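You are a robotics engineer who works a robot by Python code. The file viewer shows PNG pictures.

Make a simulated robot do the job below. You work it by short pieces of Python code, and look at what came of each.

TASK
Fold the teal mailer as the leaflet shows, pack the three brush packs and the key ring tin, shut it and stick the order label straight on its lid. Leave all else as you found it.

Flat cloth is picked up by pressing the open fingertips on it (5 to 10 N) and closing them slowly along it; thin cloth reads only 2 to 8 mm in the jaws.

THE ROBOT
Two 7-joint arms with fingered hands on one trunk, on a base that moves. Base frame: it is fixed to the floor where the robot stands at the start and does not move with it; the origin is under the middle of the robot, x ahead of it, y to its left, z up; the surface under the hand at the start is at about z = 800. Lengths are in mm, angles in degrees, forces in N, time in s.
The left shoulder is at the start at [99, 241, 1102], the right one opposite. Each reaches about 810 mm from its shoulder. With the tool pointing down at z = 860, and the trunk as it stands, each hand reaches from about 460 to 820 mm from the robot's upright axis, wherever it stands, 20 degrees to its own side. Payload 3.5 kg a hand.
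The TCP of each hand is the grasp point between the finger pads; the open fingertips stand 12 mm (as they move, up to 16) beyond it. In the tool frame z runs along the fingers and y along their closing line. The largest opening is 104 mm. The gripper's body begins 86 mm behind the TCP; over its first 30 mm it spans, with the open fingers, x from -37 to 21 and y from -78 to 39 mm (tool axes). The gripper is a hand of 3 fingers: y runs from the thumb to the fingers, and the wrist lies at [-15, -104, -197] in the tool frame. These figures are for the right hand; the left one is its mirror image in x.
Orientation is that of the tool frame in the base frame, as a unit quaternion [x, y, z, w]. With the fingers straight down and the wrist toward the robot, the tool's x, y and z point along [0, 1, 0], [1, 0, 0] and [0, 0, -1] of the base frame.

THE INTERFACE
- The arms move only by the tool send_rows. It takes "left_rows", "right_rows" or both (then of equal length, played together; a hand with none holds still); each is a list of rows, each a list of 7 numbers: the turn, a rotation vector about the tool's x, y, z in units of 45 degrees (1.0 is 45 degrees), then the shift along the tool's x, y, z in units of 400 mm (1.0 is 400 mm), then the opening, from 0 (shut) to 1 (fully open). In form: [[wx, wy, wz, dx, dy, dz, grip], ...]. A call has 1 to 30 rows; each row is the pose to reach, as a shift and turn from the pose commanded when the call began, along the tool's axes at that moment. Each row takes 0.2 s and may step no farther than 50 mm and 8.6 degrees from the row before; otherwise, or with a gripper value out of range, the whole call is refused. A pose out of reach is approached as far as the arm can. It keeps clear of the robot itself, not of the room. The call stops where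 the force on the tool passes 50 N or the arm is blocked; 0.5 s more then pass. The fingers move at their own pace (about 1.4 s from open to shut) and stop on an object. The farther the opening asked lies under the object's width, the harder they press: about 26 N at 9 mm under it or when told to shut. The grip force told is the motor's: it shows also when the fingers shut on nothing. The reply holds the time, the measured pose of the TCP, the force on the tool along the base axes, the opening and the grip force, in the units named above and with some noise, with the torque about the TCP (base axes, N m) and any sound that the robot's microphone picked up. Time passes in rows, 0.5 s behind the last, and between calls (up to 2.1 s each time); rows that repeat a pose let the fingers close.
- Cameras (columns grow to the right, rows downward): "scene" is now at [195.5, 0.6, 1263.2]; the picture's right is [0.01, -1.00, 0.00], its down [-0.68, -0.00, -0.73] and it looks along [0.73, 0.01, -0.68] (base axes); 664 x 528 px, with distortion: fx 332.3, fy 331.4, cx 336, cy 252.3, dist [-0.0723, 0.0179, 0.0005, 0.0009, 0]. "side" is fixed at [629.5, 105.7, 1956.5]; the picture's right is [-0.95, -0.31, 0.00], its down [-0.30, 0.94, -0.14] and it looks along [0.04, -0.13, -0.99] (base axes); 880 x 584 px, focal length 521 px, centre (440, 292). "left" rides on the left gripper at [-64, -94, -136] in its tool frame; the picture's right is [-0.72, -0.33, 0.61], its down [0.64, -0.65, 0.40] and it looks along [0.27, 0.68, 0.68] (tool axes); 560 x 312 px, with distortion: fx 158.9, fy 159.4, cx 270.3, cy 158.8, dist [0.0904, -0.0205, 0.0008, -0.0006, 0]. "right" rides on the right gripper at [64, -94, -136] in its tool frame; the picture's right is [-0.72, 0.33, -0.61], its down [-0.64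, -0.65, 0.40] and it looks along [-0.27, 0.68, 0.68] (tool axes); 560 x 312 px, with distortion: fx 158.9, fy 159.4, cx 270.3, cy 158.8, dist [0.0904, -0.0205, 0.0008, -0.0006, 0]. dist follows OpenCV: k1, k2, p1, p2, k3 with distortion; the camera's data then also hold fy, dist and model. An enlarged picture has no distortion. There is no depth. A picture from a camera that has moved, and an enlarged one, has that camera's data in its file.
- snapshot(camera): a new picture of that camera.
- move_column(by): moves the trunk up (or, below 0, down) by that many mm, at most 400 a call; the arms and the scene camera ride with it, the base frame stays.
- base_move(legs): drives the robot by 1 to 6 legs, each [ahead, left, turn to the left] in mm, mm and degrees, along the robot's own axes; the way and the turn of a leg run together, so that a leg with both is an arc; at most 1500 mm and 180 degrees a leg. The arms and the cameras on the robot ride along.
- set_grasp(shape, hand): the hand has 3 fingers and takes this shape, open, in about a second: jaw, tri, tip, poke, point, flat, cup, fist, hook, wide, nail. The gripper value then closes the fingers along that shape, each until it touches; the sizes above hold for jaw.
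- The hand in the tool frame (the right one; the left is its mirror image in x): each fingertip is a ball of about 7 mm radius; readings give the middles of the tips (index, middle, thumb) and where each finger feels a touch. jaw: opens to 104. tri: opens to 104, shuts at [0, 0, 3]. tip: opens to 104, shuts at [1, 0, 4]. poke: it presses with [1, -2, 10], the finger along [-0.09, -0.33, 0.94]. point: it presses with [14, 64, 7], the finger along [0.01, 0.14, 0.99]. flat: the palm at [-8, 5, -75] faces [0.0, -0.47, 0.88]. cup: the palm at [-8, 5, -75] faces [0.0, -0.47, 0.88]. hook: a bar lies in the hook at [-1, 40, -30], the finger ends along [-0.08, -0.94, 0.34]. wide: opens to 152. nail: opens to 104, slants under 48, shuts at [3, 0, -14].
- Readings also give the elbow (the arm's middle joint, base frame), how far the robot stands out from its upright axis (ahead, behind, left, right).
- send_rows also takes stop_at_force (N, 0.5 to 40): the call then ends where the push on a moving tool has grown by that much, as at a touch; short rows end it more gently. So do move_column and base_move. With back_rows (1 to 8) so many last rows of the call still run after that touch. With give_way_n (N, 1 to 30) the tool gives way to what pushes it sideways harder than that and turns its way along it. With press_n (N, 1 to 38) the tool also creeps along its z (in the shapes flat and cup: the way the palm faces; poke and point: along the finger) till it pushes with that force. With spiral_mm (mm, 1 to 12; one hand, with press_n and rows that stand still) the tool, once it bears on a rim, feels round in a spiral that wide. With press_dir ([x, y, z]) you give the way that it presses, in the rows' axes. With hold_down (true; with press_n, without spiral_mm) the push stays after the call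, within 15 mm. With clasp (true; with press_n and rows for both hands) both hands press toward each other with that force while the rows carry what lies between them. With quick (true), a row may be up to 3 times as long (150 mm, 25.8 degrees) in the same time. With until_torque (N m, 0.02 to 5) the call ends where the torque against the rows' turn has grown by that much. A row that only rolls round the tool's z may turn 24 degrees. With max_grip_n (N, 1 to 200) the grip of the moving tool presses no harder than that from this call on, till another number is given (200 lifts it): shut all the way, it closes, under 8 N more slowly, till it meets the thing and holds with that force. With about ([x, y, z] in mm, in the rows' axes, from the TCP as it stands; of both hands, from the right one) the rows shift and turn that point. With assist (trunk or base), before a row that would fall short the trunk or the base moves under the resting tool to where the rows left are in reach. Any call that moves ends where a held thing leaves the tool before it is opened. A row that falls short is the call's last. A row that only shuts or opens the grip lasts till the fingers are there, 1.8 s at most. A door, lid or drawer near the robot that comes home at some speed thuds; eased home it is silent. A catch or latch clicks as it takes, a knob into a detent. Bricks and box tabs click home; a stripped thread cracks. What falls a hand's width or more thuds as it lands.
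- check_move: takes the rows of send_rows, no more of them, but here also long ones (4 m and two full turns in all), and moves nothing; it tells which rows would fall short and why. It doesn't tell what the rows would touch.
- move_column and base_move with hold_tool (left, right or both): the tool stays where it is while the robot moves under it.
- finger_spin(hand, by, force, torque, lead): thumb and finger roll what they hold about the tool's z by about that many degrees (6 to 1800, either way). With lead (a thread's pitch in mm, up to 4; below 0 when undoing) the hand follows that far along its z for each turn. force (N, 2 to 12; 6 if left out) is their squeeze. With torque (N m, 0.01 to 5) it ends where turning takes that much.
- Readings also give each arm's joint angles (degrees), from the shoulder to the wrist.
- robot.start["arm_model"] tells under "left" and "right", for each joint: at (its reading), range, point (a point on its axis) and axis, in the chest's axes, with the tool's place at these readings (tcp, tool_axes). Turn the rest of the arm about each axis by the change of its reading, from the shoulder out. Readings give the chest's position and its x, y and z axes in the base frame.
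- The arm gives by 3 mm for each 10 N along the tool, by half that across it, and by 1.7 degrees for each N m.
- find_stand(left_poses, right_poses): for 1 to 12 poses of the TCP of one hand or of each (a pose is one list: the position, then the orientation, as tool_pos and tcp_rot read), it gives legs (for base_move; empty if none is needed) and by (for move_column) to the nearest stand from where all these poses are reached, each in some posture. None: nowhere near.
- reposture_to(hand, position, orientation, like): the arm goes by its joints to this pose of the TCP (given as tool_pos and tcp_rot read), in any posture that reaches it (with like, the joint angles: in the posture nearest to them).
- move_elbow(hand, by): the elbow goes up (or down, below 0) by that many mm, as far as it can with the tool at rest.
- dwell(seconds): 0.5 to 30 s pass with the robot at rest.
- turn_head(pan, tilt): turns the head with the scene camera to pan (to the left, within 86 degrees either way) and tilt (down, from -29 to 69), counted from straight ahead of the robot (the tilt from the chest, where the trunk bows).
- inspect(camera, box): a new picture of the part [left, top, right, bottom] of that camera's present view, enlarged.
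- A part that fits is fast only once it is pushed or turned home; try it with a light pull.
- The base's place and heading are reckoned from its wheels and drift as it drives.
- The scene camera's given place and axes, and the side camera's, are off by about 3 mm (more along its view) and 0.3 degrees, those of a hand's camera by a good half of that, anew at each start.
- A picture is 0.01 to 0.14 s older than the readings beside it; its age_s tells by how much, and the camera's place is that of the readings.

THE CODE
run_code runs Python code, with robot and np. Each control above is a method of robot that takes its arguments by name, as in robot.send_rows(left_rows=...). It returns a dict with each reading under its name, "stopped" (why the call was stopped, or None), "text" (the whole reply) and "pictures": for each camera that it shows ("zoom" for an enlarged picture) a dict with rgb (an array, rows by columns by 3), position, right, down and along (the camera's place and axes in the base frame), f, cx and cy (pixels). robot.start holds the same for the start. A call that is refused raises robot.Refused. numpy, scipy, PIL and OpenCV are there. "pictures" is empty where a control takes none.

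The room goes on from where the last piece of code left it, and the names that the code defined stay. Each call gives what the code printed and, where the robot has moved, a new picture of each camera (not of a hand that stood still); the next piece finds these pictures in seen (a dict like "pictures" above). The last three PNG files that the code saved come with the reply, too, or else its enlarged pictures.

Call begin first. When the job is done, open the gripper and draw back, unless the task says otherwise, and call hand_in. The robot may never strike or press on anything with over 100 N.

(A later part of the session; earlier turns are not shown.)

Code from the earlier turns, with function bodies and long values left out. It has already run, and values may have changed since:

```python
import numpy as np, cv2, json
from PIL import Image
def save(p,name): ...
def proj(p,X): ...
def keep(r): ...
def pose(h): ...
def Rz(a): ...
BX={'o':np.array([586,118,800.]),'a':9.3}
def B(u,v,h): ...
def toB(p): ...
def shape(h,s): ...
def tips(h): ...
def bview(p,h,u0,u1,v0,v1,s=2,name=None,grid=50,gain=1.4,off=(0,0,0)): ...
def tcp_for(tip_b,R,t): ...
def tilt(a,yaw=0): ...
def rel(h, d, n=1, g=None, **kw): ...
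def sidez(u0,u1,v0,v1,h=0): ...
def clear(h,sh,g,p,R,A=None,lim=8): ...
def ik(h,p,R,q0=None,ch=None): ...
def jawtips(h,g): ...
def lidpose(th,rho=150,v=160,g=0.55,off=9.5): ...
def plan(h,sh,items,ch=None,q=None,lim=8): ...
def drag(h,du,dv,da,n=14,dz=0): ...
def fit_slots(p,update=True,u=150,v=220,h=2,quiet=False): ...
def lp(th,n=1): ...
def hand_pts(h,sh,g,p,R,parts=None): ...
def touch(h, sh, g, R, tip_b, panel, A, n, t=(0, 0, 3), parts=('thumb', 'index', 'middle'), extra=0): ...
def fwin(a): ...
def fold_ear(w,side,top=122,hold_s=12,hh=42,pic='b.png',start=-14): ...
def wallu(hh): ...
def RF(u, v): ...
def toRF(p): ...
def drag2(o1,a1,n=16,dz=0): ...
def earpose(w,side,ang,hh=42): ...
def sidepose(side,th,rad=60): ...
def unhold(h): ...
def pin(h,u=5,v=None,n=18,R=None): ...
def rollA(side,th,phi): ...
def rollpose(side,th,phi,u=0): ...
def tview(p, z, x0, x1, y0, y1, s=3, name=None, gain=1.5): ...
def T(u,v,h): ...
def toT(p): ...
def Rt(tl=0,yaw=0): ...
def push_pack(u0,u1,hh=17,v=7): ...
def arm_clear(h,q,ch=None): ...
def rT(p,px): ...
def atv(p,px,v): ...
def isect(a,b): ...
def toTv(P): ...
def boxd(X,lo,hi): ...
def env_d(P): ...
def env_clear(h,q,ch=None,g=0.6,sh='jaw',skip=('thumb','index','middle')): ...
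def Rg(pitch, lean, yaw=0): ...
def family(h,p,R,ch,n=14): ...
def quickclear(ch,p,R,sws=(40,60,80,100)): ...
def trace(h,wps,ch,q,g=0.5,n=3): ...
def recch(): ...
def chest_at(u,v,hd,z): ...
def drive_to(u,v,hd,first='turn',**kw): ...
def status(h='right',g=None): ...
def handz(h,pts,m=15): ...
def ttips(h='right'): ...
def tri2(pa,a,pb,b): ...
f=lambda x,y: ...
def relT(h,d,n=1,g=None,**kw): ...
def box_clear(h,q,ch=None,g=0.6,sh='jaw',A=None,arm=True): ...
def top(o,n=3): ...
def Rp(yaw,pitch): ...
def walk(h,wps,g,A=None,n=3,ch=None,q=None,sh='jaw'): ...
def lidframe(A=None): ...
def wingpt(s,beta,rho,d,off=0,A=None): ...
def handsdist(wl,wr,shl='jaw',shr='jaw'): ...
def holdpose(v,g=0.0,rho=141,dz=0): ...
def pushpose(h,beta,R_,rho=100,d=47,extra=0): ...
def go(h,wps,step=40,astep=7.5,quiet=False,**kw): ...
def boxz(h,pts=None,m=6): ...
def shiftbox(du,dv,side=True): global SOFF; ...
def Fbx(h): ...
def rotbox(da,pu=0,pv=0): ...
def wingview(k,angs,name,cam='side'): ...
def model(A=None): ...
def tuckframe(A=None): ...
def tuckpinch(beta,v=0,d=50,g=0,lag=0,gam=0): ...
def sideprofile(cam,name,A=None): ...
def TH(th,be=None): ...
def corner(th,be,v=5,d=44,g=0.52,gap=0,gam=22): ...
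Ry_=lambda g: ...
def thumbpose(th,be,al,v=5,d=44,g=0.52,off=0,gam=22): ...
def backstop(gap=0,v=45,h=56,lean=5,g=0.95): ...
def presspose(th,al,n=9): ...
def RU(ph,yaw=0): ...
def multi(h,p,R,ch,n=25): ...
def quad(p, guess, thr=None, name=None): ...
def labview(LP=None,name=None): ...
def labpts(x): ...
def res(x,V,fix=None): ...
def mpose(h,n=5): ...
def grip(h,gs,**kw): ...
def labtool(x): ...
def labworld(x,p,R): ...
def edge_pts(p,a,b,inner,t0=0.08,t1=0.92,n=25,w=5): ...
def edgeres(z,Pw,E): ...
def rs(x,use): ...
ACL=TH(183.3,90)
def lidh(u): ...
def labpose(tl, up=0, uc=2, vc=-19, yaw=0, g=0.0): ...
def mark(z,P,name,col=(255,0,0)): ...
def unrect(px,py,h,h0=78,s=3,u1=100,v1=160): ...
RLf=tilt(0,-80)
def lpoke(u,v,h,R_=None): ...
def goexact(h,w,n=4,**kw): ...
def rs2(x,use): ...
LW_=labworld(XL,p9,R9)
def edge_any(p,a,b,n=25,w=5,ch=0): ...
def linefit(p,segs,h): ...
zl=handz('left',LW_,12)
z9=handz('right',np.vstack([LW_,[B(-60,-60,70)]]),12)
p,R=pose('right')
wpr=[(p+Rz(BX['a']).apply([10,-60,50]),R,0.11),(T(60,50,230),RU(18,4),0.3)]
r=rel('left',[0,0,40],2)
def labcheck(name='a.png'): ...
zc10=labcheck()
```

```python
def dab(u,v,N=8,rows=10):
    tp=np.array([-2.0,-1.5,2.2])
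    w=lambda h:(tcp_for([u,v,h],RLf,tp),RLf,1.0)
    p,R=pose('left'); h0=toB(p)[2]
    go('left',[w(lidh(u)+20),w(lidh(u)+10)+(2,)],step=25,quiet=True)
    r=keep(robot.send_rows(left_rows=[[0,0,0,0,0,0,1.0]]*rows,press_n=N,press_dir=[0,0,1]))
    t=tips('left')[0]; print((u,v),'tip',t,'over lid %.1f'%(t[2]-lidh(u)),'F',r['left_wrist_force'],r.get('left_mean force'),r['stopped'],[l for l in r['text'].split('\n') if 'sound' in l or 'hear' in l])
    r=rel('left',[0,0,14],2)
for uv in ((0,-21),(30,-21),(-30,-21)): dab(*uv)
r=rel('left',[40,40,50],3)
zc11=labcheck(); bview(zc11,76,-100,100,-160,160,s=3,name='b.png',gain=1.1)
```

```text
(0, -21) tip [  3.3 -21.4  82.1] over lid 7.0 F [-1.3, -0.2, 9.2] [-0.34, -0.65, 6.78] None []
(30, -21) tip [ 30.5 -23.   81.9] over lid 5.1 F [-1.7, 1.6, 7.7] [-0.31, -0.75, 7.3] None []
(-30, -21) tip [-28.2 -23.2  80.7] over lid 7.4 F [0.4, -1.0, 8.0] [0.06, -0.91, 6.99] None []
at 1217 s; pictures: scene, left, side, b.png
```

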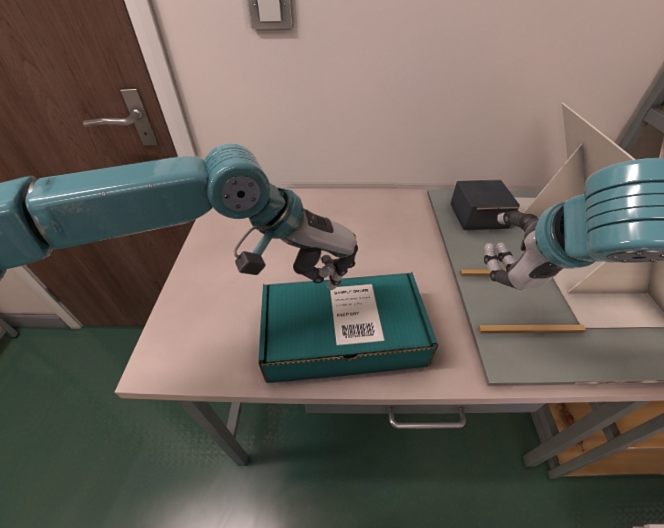

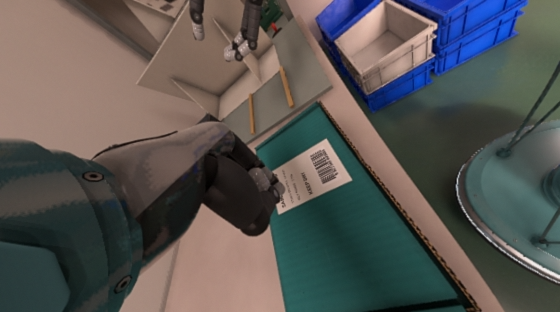

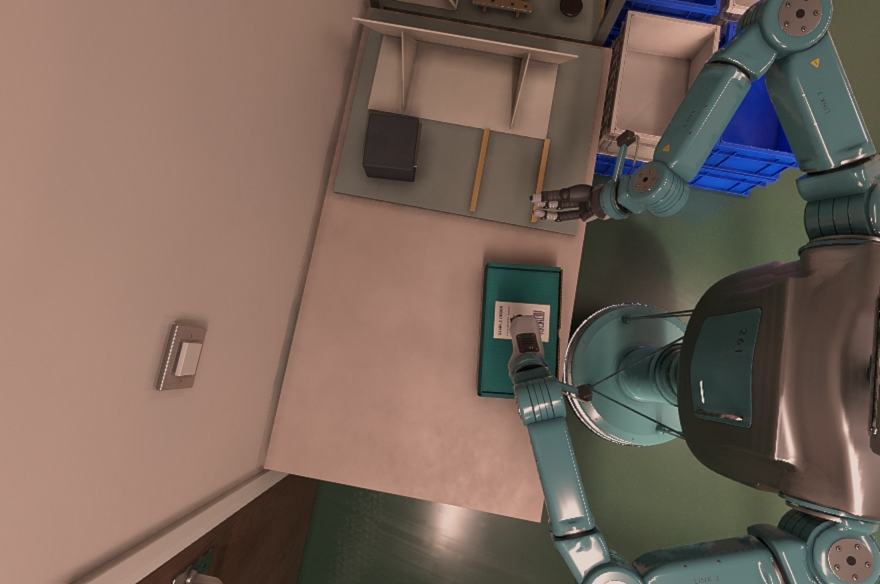

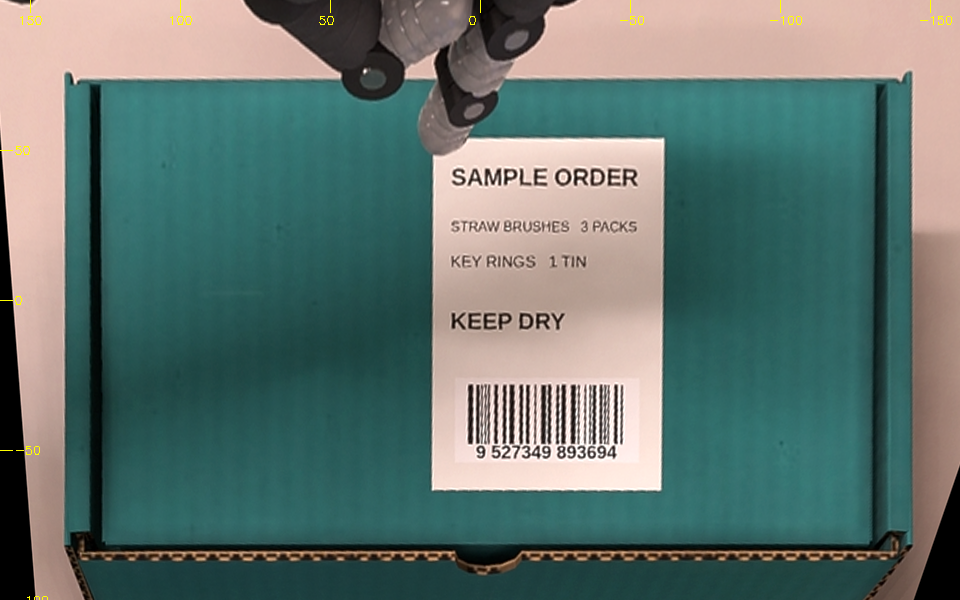

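```python
for uv in ((46,4),(46,-21),(46,-46),(16,-46),(-15,-46),(-45,-46),(-45,-21),(-45,4),(-15,4),(16,4)): dab(*uv)
dab(0,-21,N=11,rows=14)
r=rel('left',[20,60,60],4)
zc11=labcheck(); bview(zc11,76,-100,100,-160,160,s=3,name='b.png',gain=1.1)
```

```text
(46, 4) tip [47.5  3.7 82.5] over lid 4.8 F [1.0, 1.6, 9.0] [0.83, 0.05, 6.33] None []
(46, -21) tip [ 45.7 -25.3  83.6] over lid 5.9 F [0.1, 0.0, 9.1] [0.54, 0.33, 6.81] None []
(46, -46) tip [ 46.6 -46.7  81.9] over lid 4.2 F [-0.1, 0.6, 7.5] [0.6, 0.31, 6.79] None []
(16, -46) tip [ 16.6 -47.4  83.4] over lid 7.4 F [0.3, 0.9, 8.8] [0.67, -0.3, 7.05] None []
(-15, -46) tip [-16.  -48.1  80.8] over lid 6.6 F [-0.6, 0.5, 9.0] [0.27, 0.07, 7.15] None []
(-45, -46) tip [-46.1 -45.4  79. ] over lid 6.5 F [-0.5, 1.4, 7.1] [-0.1, 0.43, 6.83] None []
(-45, -21) tip [-46.6 -21.6  79.1] over lid 6.6 F [-0.3, 0.9, 9.7] [0.63, 0.21, 6.72] None []
(-45, 4) tip [-45.    1.3  79.8] over lid 7.3 F [-1.0, 1.3, 6.6] [-0.07, 0.17, 6.98] None []
(-15, 4) tip [-14.    1.8  82.2] over lid 8.0 F [0.0, 2.0, 9.0] [0.49, -0.07, 6.69] None []
(16, 4) tip [15.4  2.3 82.2] over lid 6.2 F [-1.9, 0.8, 9.8] [-0.77, -0.58, 7.03] None []
(0, -21) tip [ -1.6 -20.7  81.1] over lid 6.0 F [-1.8, 0.8, 10.7] [-0.16, 0.04, 9.32] None []
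at 1268 s; pictures: scene, left, side, b.png
```

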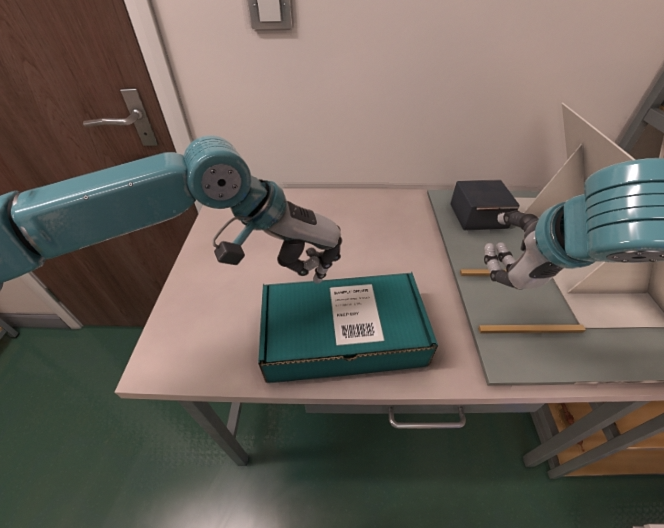

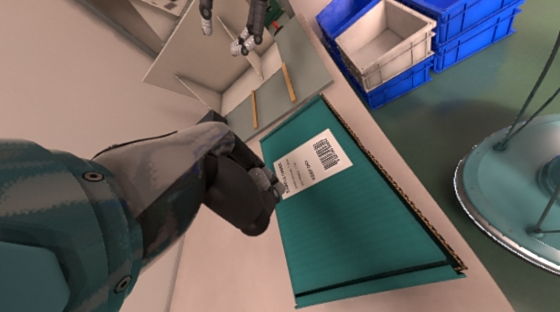

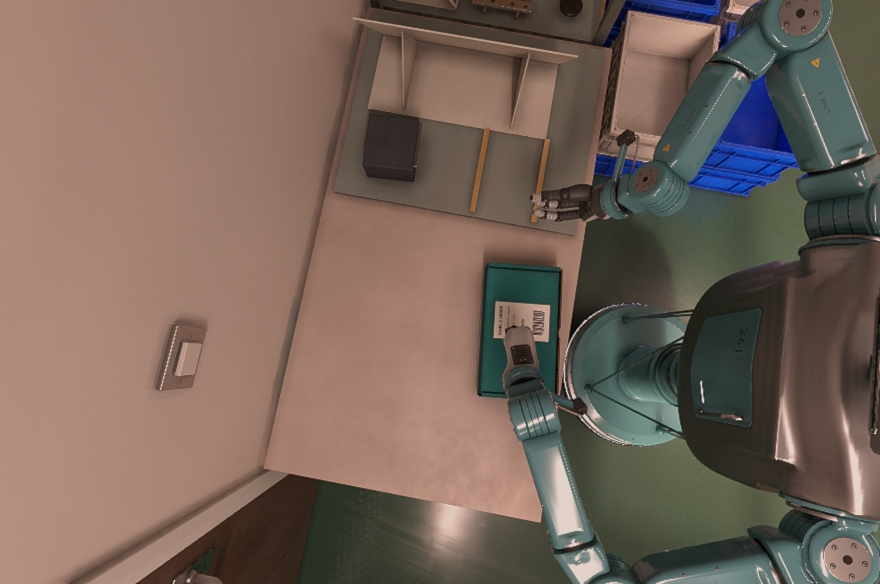

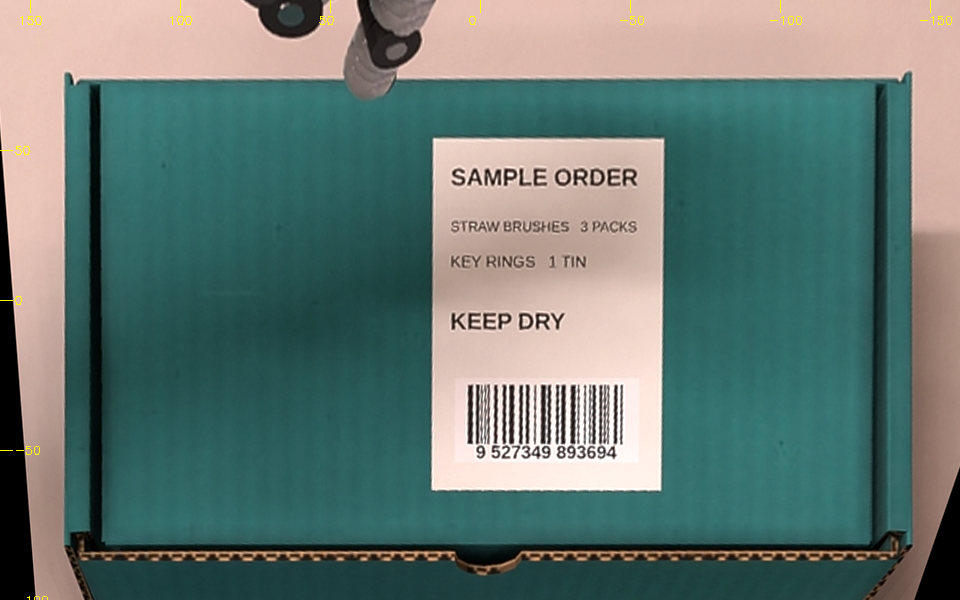

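```python
def relmeas(z):
    im=bview(z,76,-100,100,-160,160,s=3,gain=1.0,grid=0).astype(float); g=im[:,:,0]
    def e(prof,lo,hi):
        d=np.abs(np.gradient(prof))[lo:hi]; j=np.argmax(d); w=d[max(j-2,0):j+3]; return (lo+max(j-2,0)+(w*np.arange(len(w))).sum()/w.sum())/3
    col=g[:,600:650].mean(1); row=g[340:370].mean(0); hing=g[:,700:850].mean(1)
    return dict(hinge=round(100-e(hing,50,110),1),far=round(100-e(col,112,160),1),near=round(100-e(col,470,520),1),left=round(160-e(row,410,446),1),right=round(160-e(row,645,690),1),rim=round(160-e(row,890,940),1))
print(relmeas(zc11))
tp=np.array([-2.0,-1.5,2.2]); w=lambda h:(tcp_for([0,-21,h],RLf,tp),RLf,1.0)
go('left',[w(lidh(0)+22),w(lidh(0)+9)+(2,)],step=25,quiet=True)
r=keep(robot.send_rows(left_rows=[[0,0,0,0,0,0,1.0]]*10,press_n=3,press_dir=[0,0,1])); print(tips('left')[0],Fbx('left'))
p,R=pose('left'); dd=R.inv().apply(Rz(BX['a']).apply([6,0,0]))/400
r=keep(robot.send_rows(left_rows=[[0,0,0]+[float(x) for x in dd*(i+1)/8]+[1.0] for i in range(8)],press_n=3,press_dir=[0,0,1])); print(tips('left')[0],Fbx('left'))
r=rel('left',[0,0,14],2); r=rel('left',[20,60,60],4)
zc12=labcheck(); bview(zc12,76,-100,100,-160,160,s=3,name='b.png',gain=1.1); print(relmeas(zc12))
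```

```text
{'hinge': np.float64(73.9), 'far': np.float64(54.0), 'near': np.float64(-63.4), 'left': np.float64(16.1), 'right': np.float64(-60.6), 'rim': np.float64(-143.9)}
[ -1.3 -24.3  82.7] [ 0.5 -0.   3.4]
[  4.1 -25.4  80.7] [-1.7 -0.8  3. ]
{'hinge': np.float64(73.9), 'far': np.float64(54.0), 'near': np.float64(-63.3), 'left': np.float64(16.1), 'right': np.float64(-60.6), 'rim': np.float64(-143.9)}
at 1276 s; pictures: scene, left, side, b.png
```

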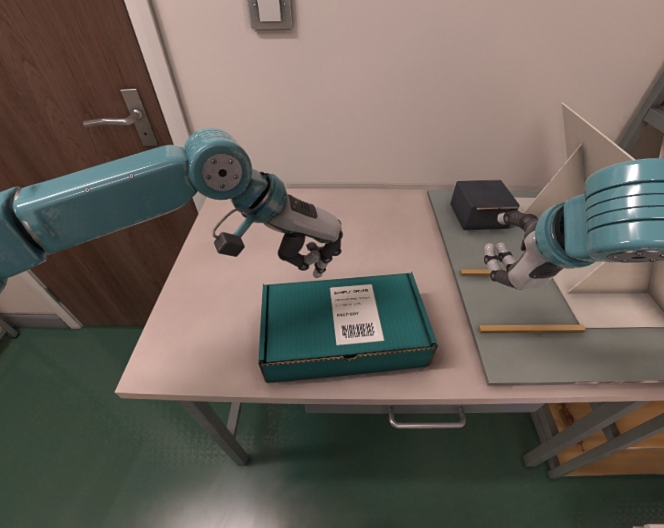

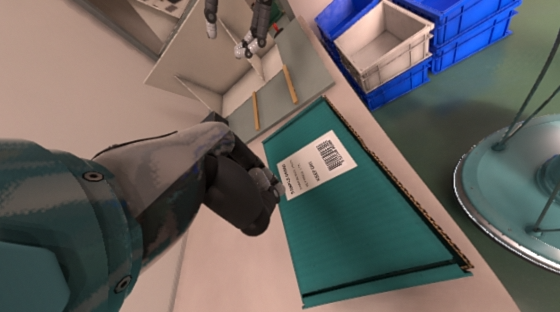

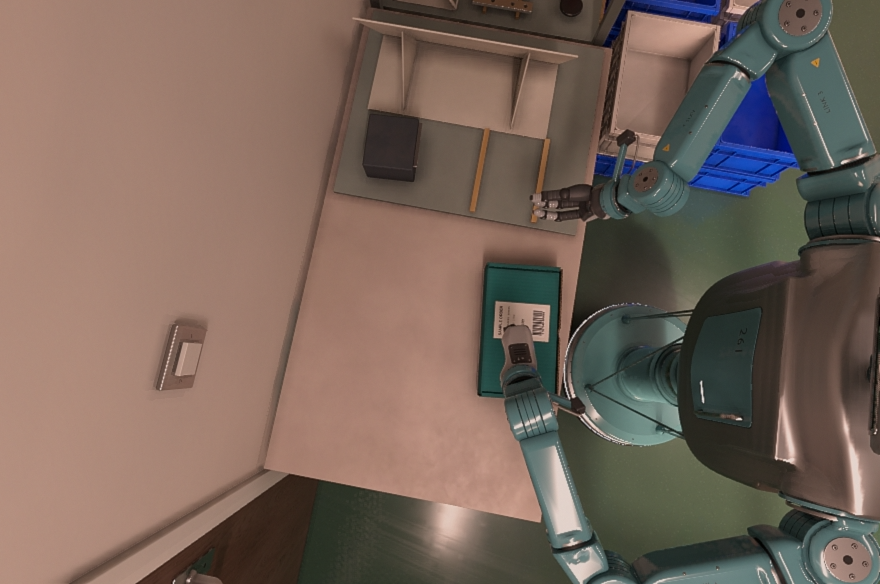

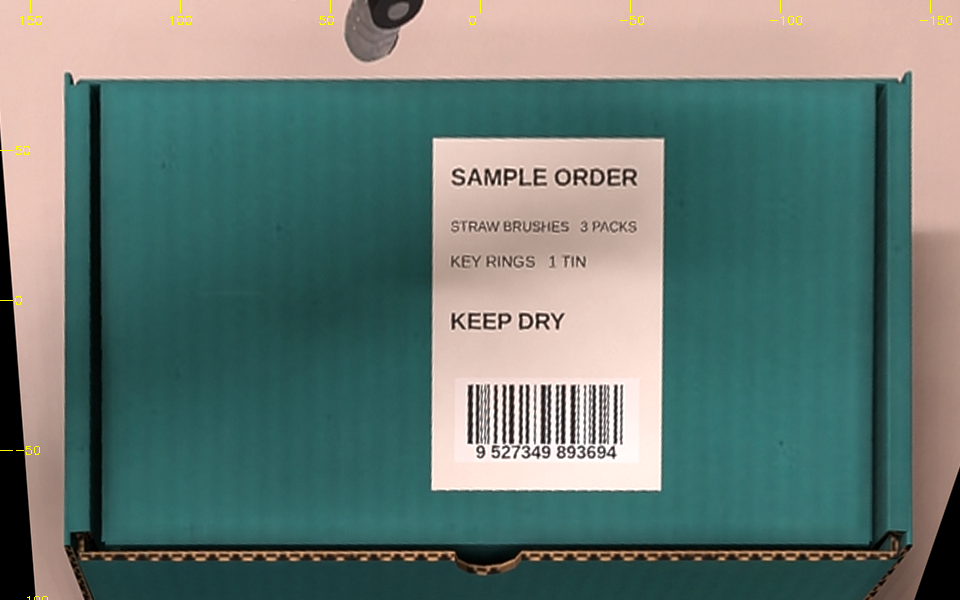

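```python
p,R=pose('left')
wl=[(B(0,160,200),tilt(0,-65),1.0),(B(-40,330,240),tilt(0,-45),1.0)]
walk('left',wl,1.0,ACL,n=2,sh='poke')
go('left',wl,step=35)
shape('left','jaw')
p,R=pose('right')
go('right',[(T(70,30,290),RU(25,4),1.0)],step=20,max_grip_n=200)
r=keep(robot.dwell(seconds=30)); print(r['left_gripper_width'],r['right_gripper_width']); status()
zc13=labcheck(); save(zc13,'a.png'); print(relmeas(zc13))
zs13=sidez(-110,110,-170,170,80); bview(zs13,76,-100,100,-160,160,s=3,name='b.png',gain=1.2)
now=robot.snapshot(camera='side')['pictures']['side']['rgb']; st=robot.start['pictures']['side']['rgb']
both=np.hstack([st[0:330,300:860],now[0:330,300:860]]); Image.fromarray(cv2.resize(both,None,fx=1.4,fy=1.4,interpolation=cv2.INTER_CUBIC)).save('c.png')
```

```text
[ 34. 376. 179.] d395 e0 [87, 42, -78, 106, 86, -59, -5] [('index/lid', 94), ('index/wL', 97), ('index/SL', 100)]
[ 14. 435. 200.] d359 e0 [87, 54, -76, 116, 86, -61, 1] [('index/SL', 115), ('index/lid', 120), ('index/wL', 120)]
[-14. 518. 220.] d324 e0 [87, 72, -72, 124, 89, -61, 3] [('index/SL', 168), ('index/lid', 178), ('index/wL', 178)]
[-43. 600. 240.] d312 e0 [88, 88, -70, 127, 96, -61, 0] [('index/SL', 241), ('index/F', 247), ('middle/SL', 248)]
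t=1278.1 stop=None
 left p=[ 381.9  291.2 1039.1] F=[-0.1 -0.2  0.3] w=0.0 gf=0.0 y=[0.85, -0.53, 0.0] z=[-0.0, -0.01, -1.0] j=[89, 88, -71, 126, 96, -61, -1]
  left joints allow a turn about the tool's z of: [180.0, -150.0]
t=1281.0 stop=None
 right p=[ 565.1 -261.7 1090. ] F=[0.3 0.  0.3] w=98.0 gf=0.0 y=[-0.42, -0.08, -0.91] z=[0.89, 0.18, -0.42] j=[135, 56, -118, 122, 84, -68, -118]
  right joints allow a turn about the tool's z of: [100.0, -120.0]
97.9 98.0
TCP [ 69.4  29.8 290. ] el [-230. -191.  494.] j [135, 56, -118, 122, 84, -68, -118] F [ 0.3 -0.1  0. ] [('cam/board', 214), ('palm/board', 216), ('middle/table', 217), ('index/board', 218)]
{'hinge': np.float64(73.9), 'far': np.float64(54.0), 'near': np.float64(-63.4), 'left': np.float64(16.2), 'right': np.float64(-60.5), 'rim': np.float64(-143.8)}
at 1313 s; pictures: scene, right, left, side, a.png, b.png, c.png
```

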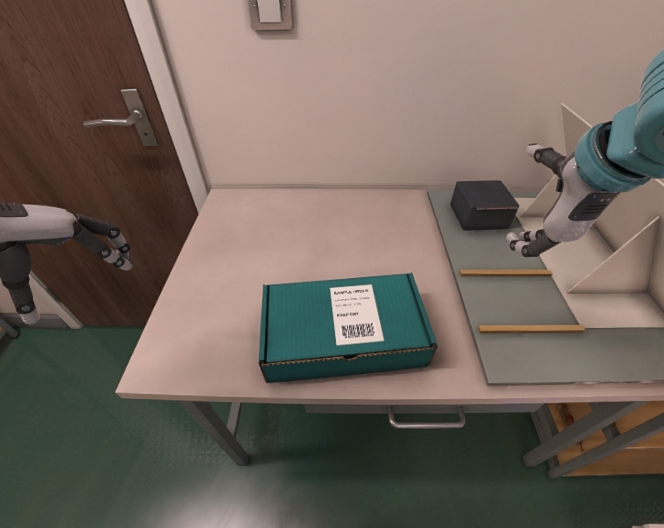

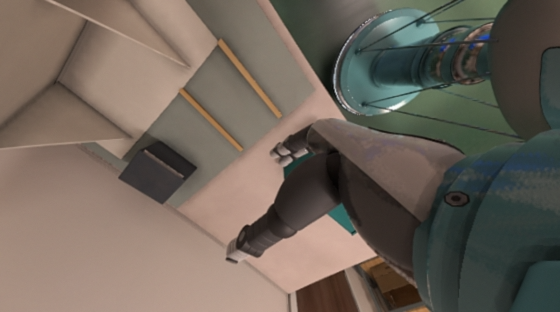

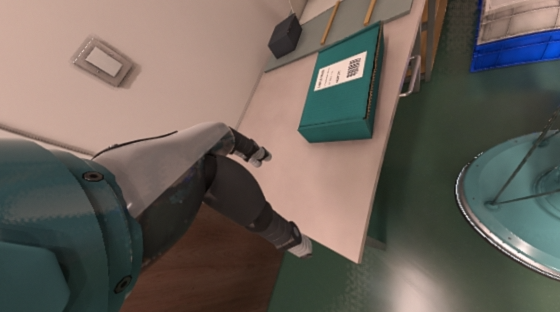

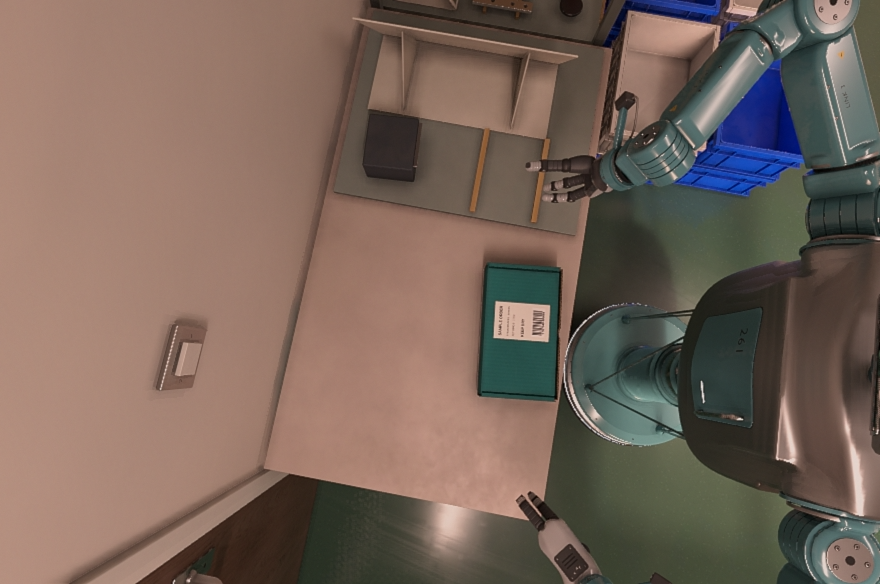

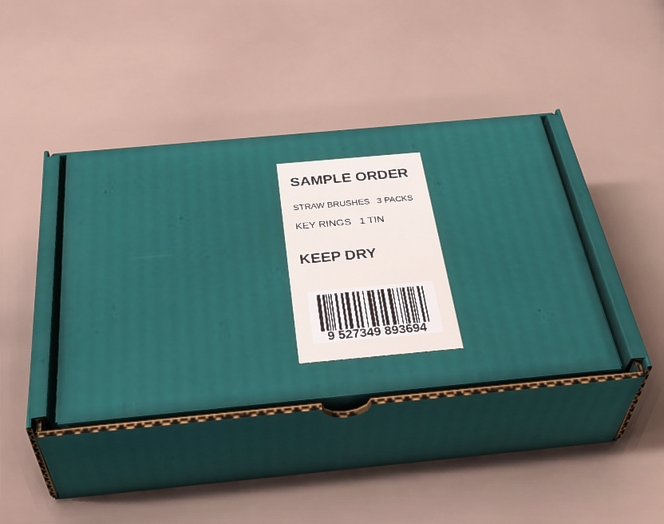

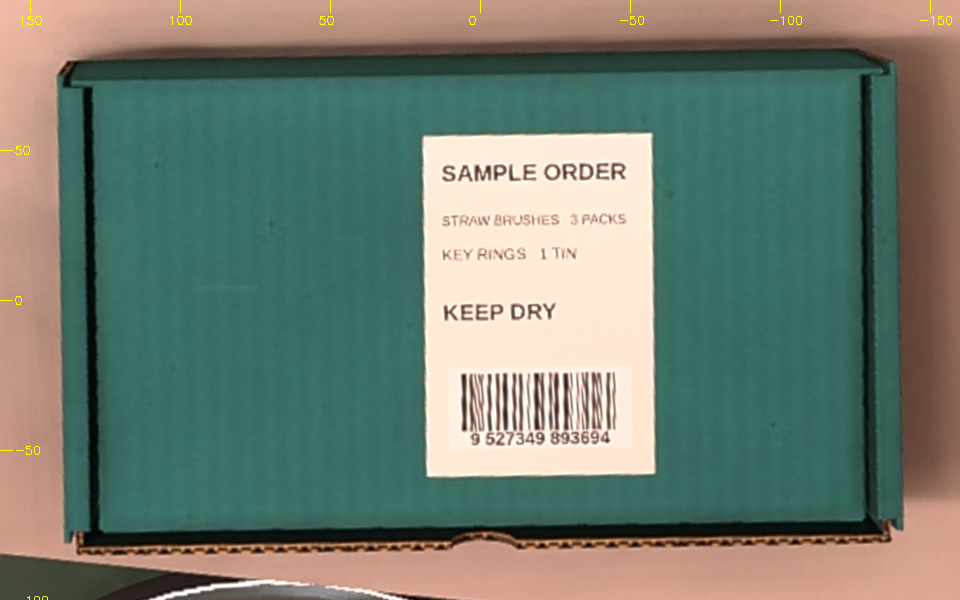

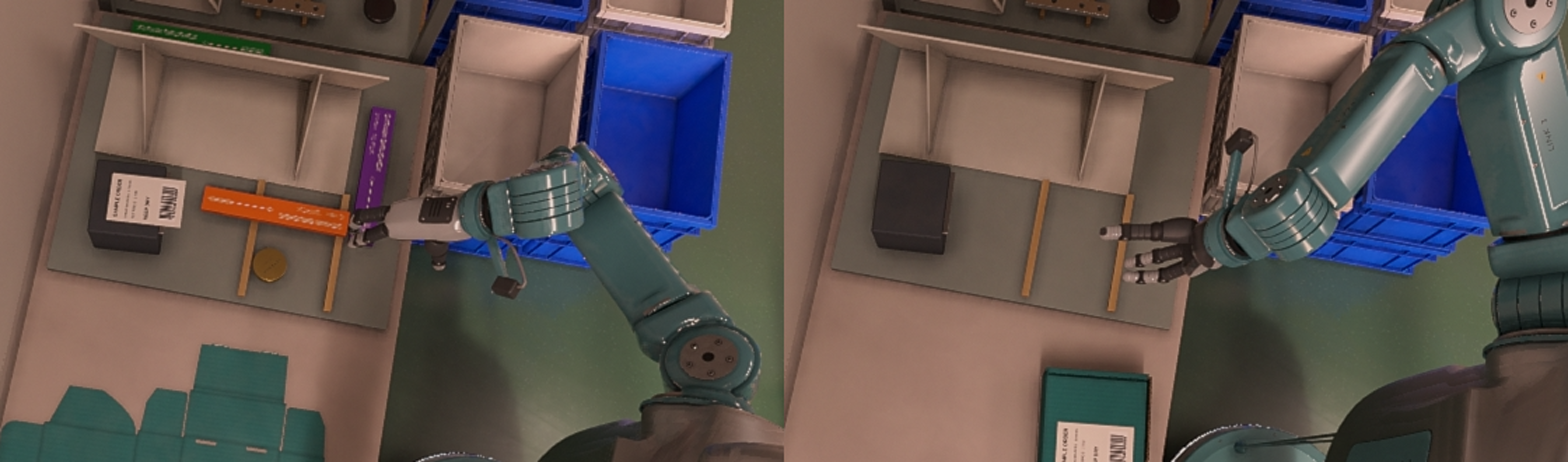

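Request:
hand_in()

```text
Handed in.
```

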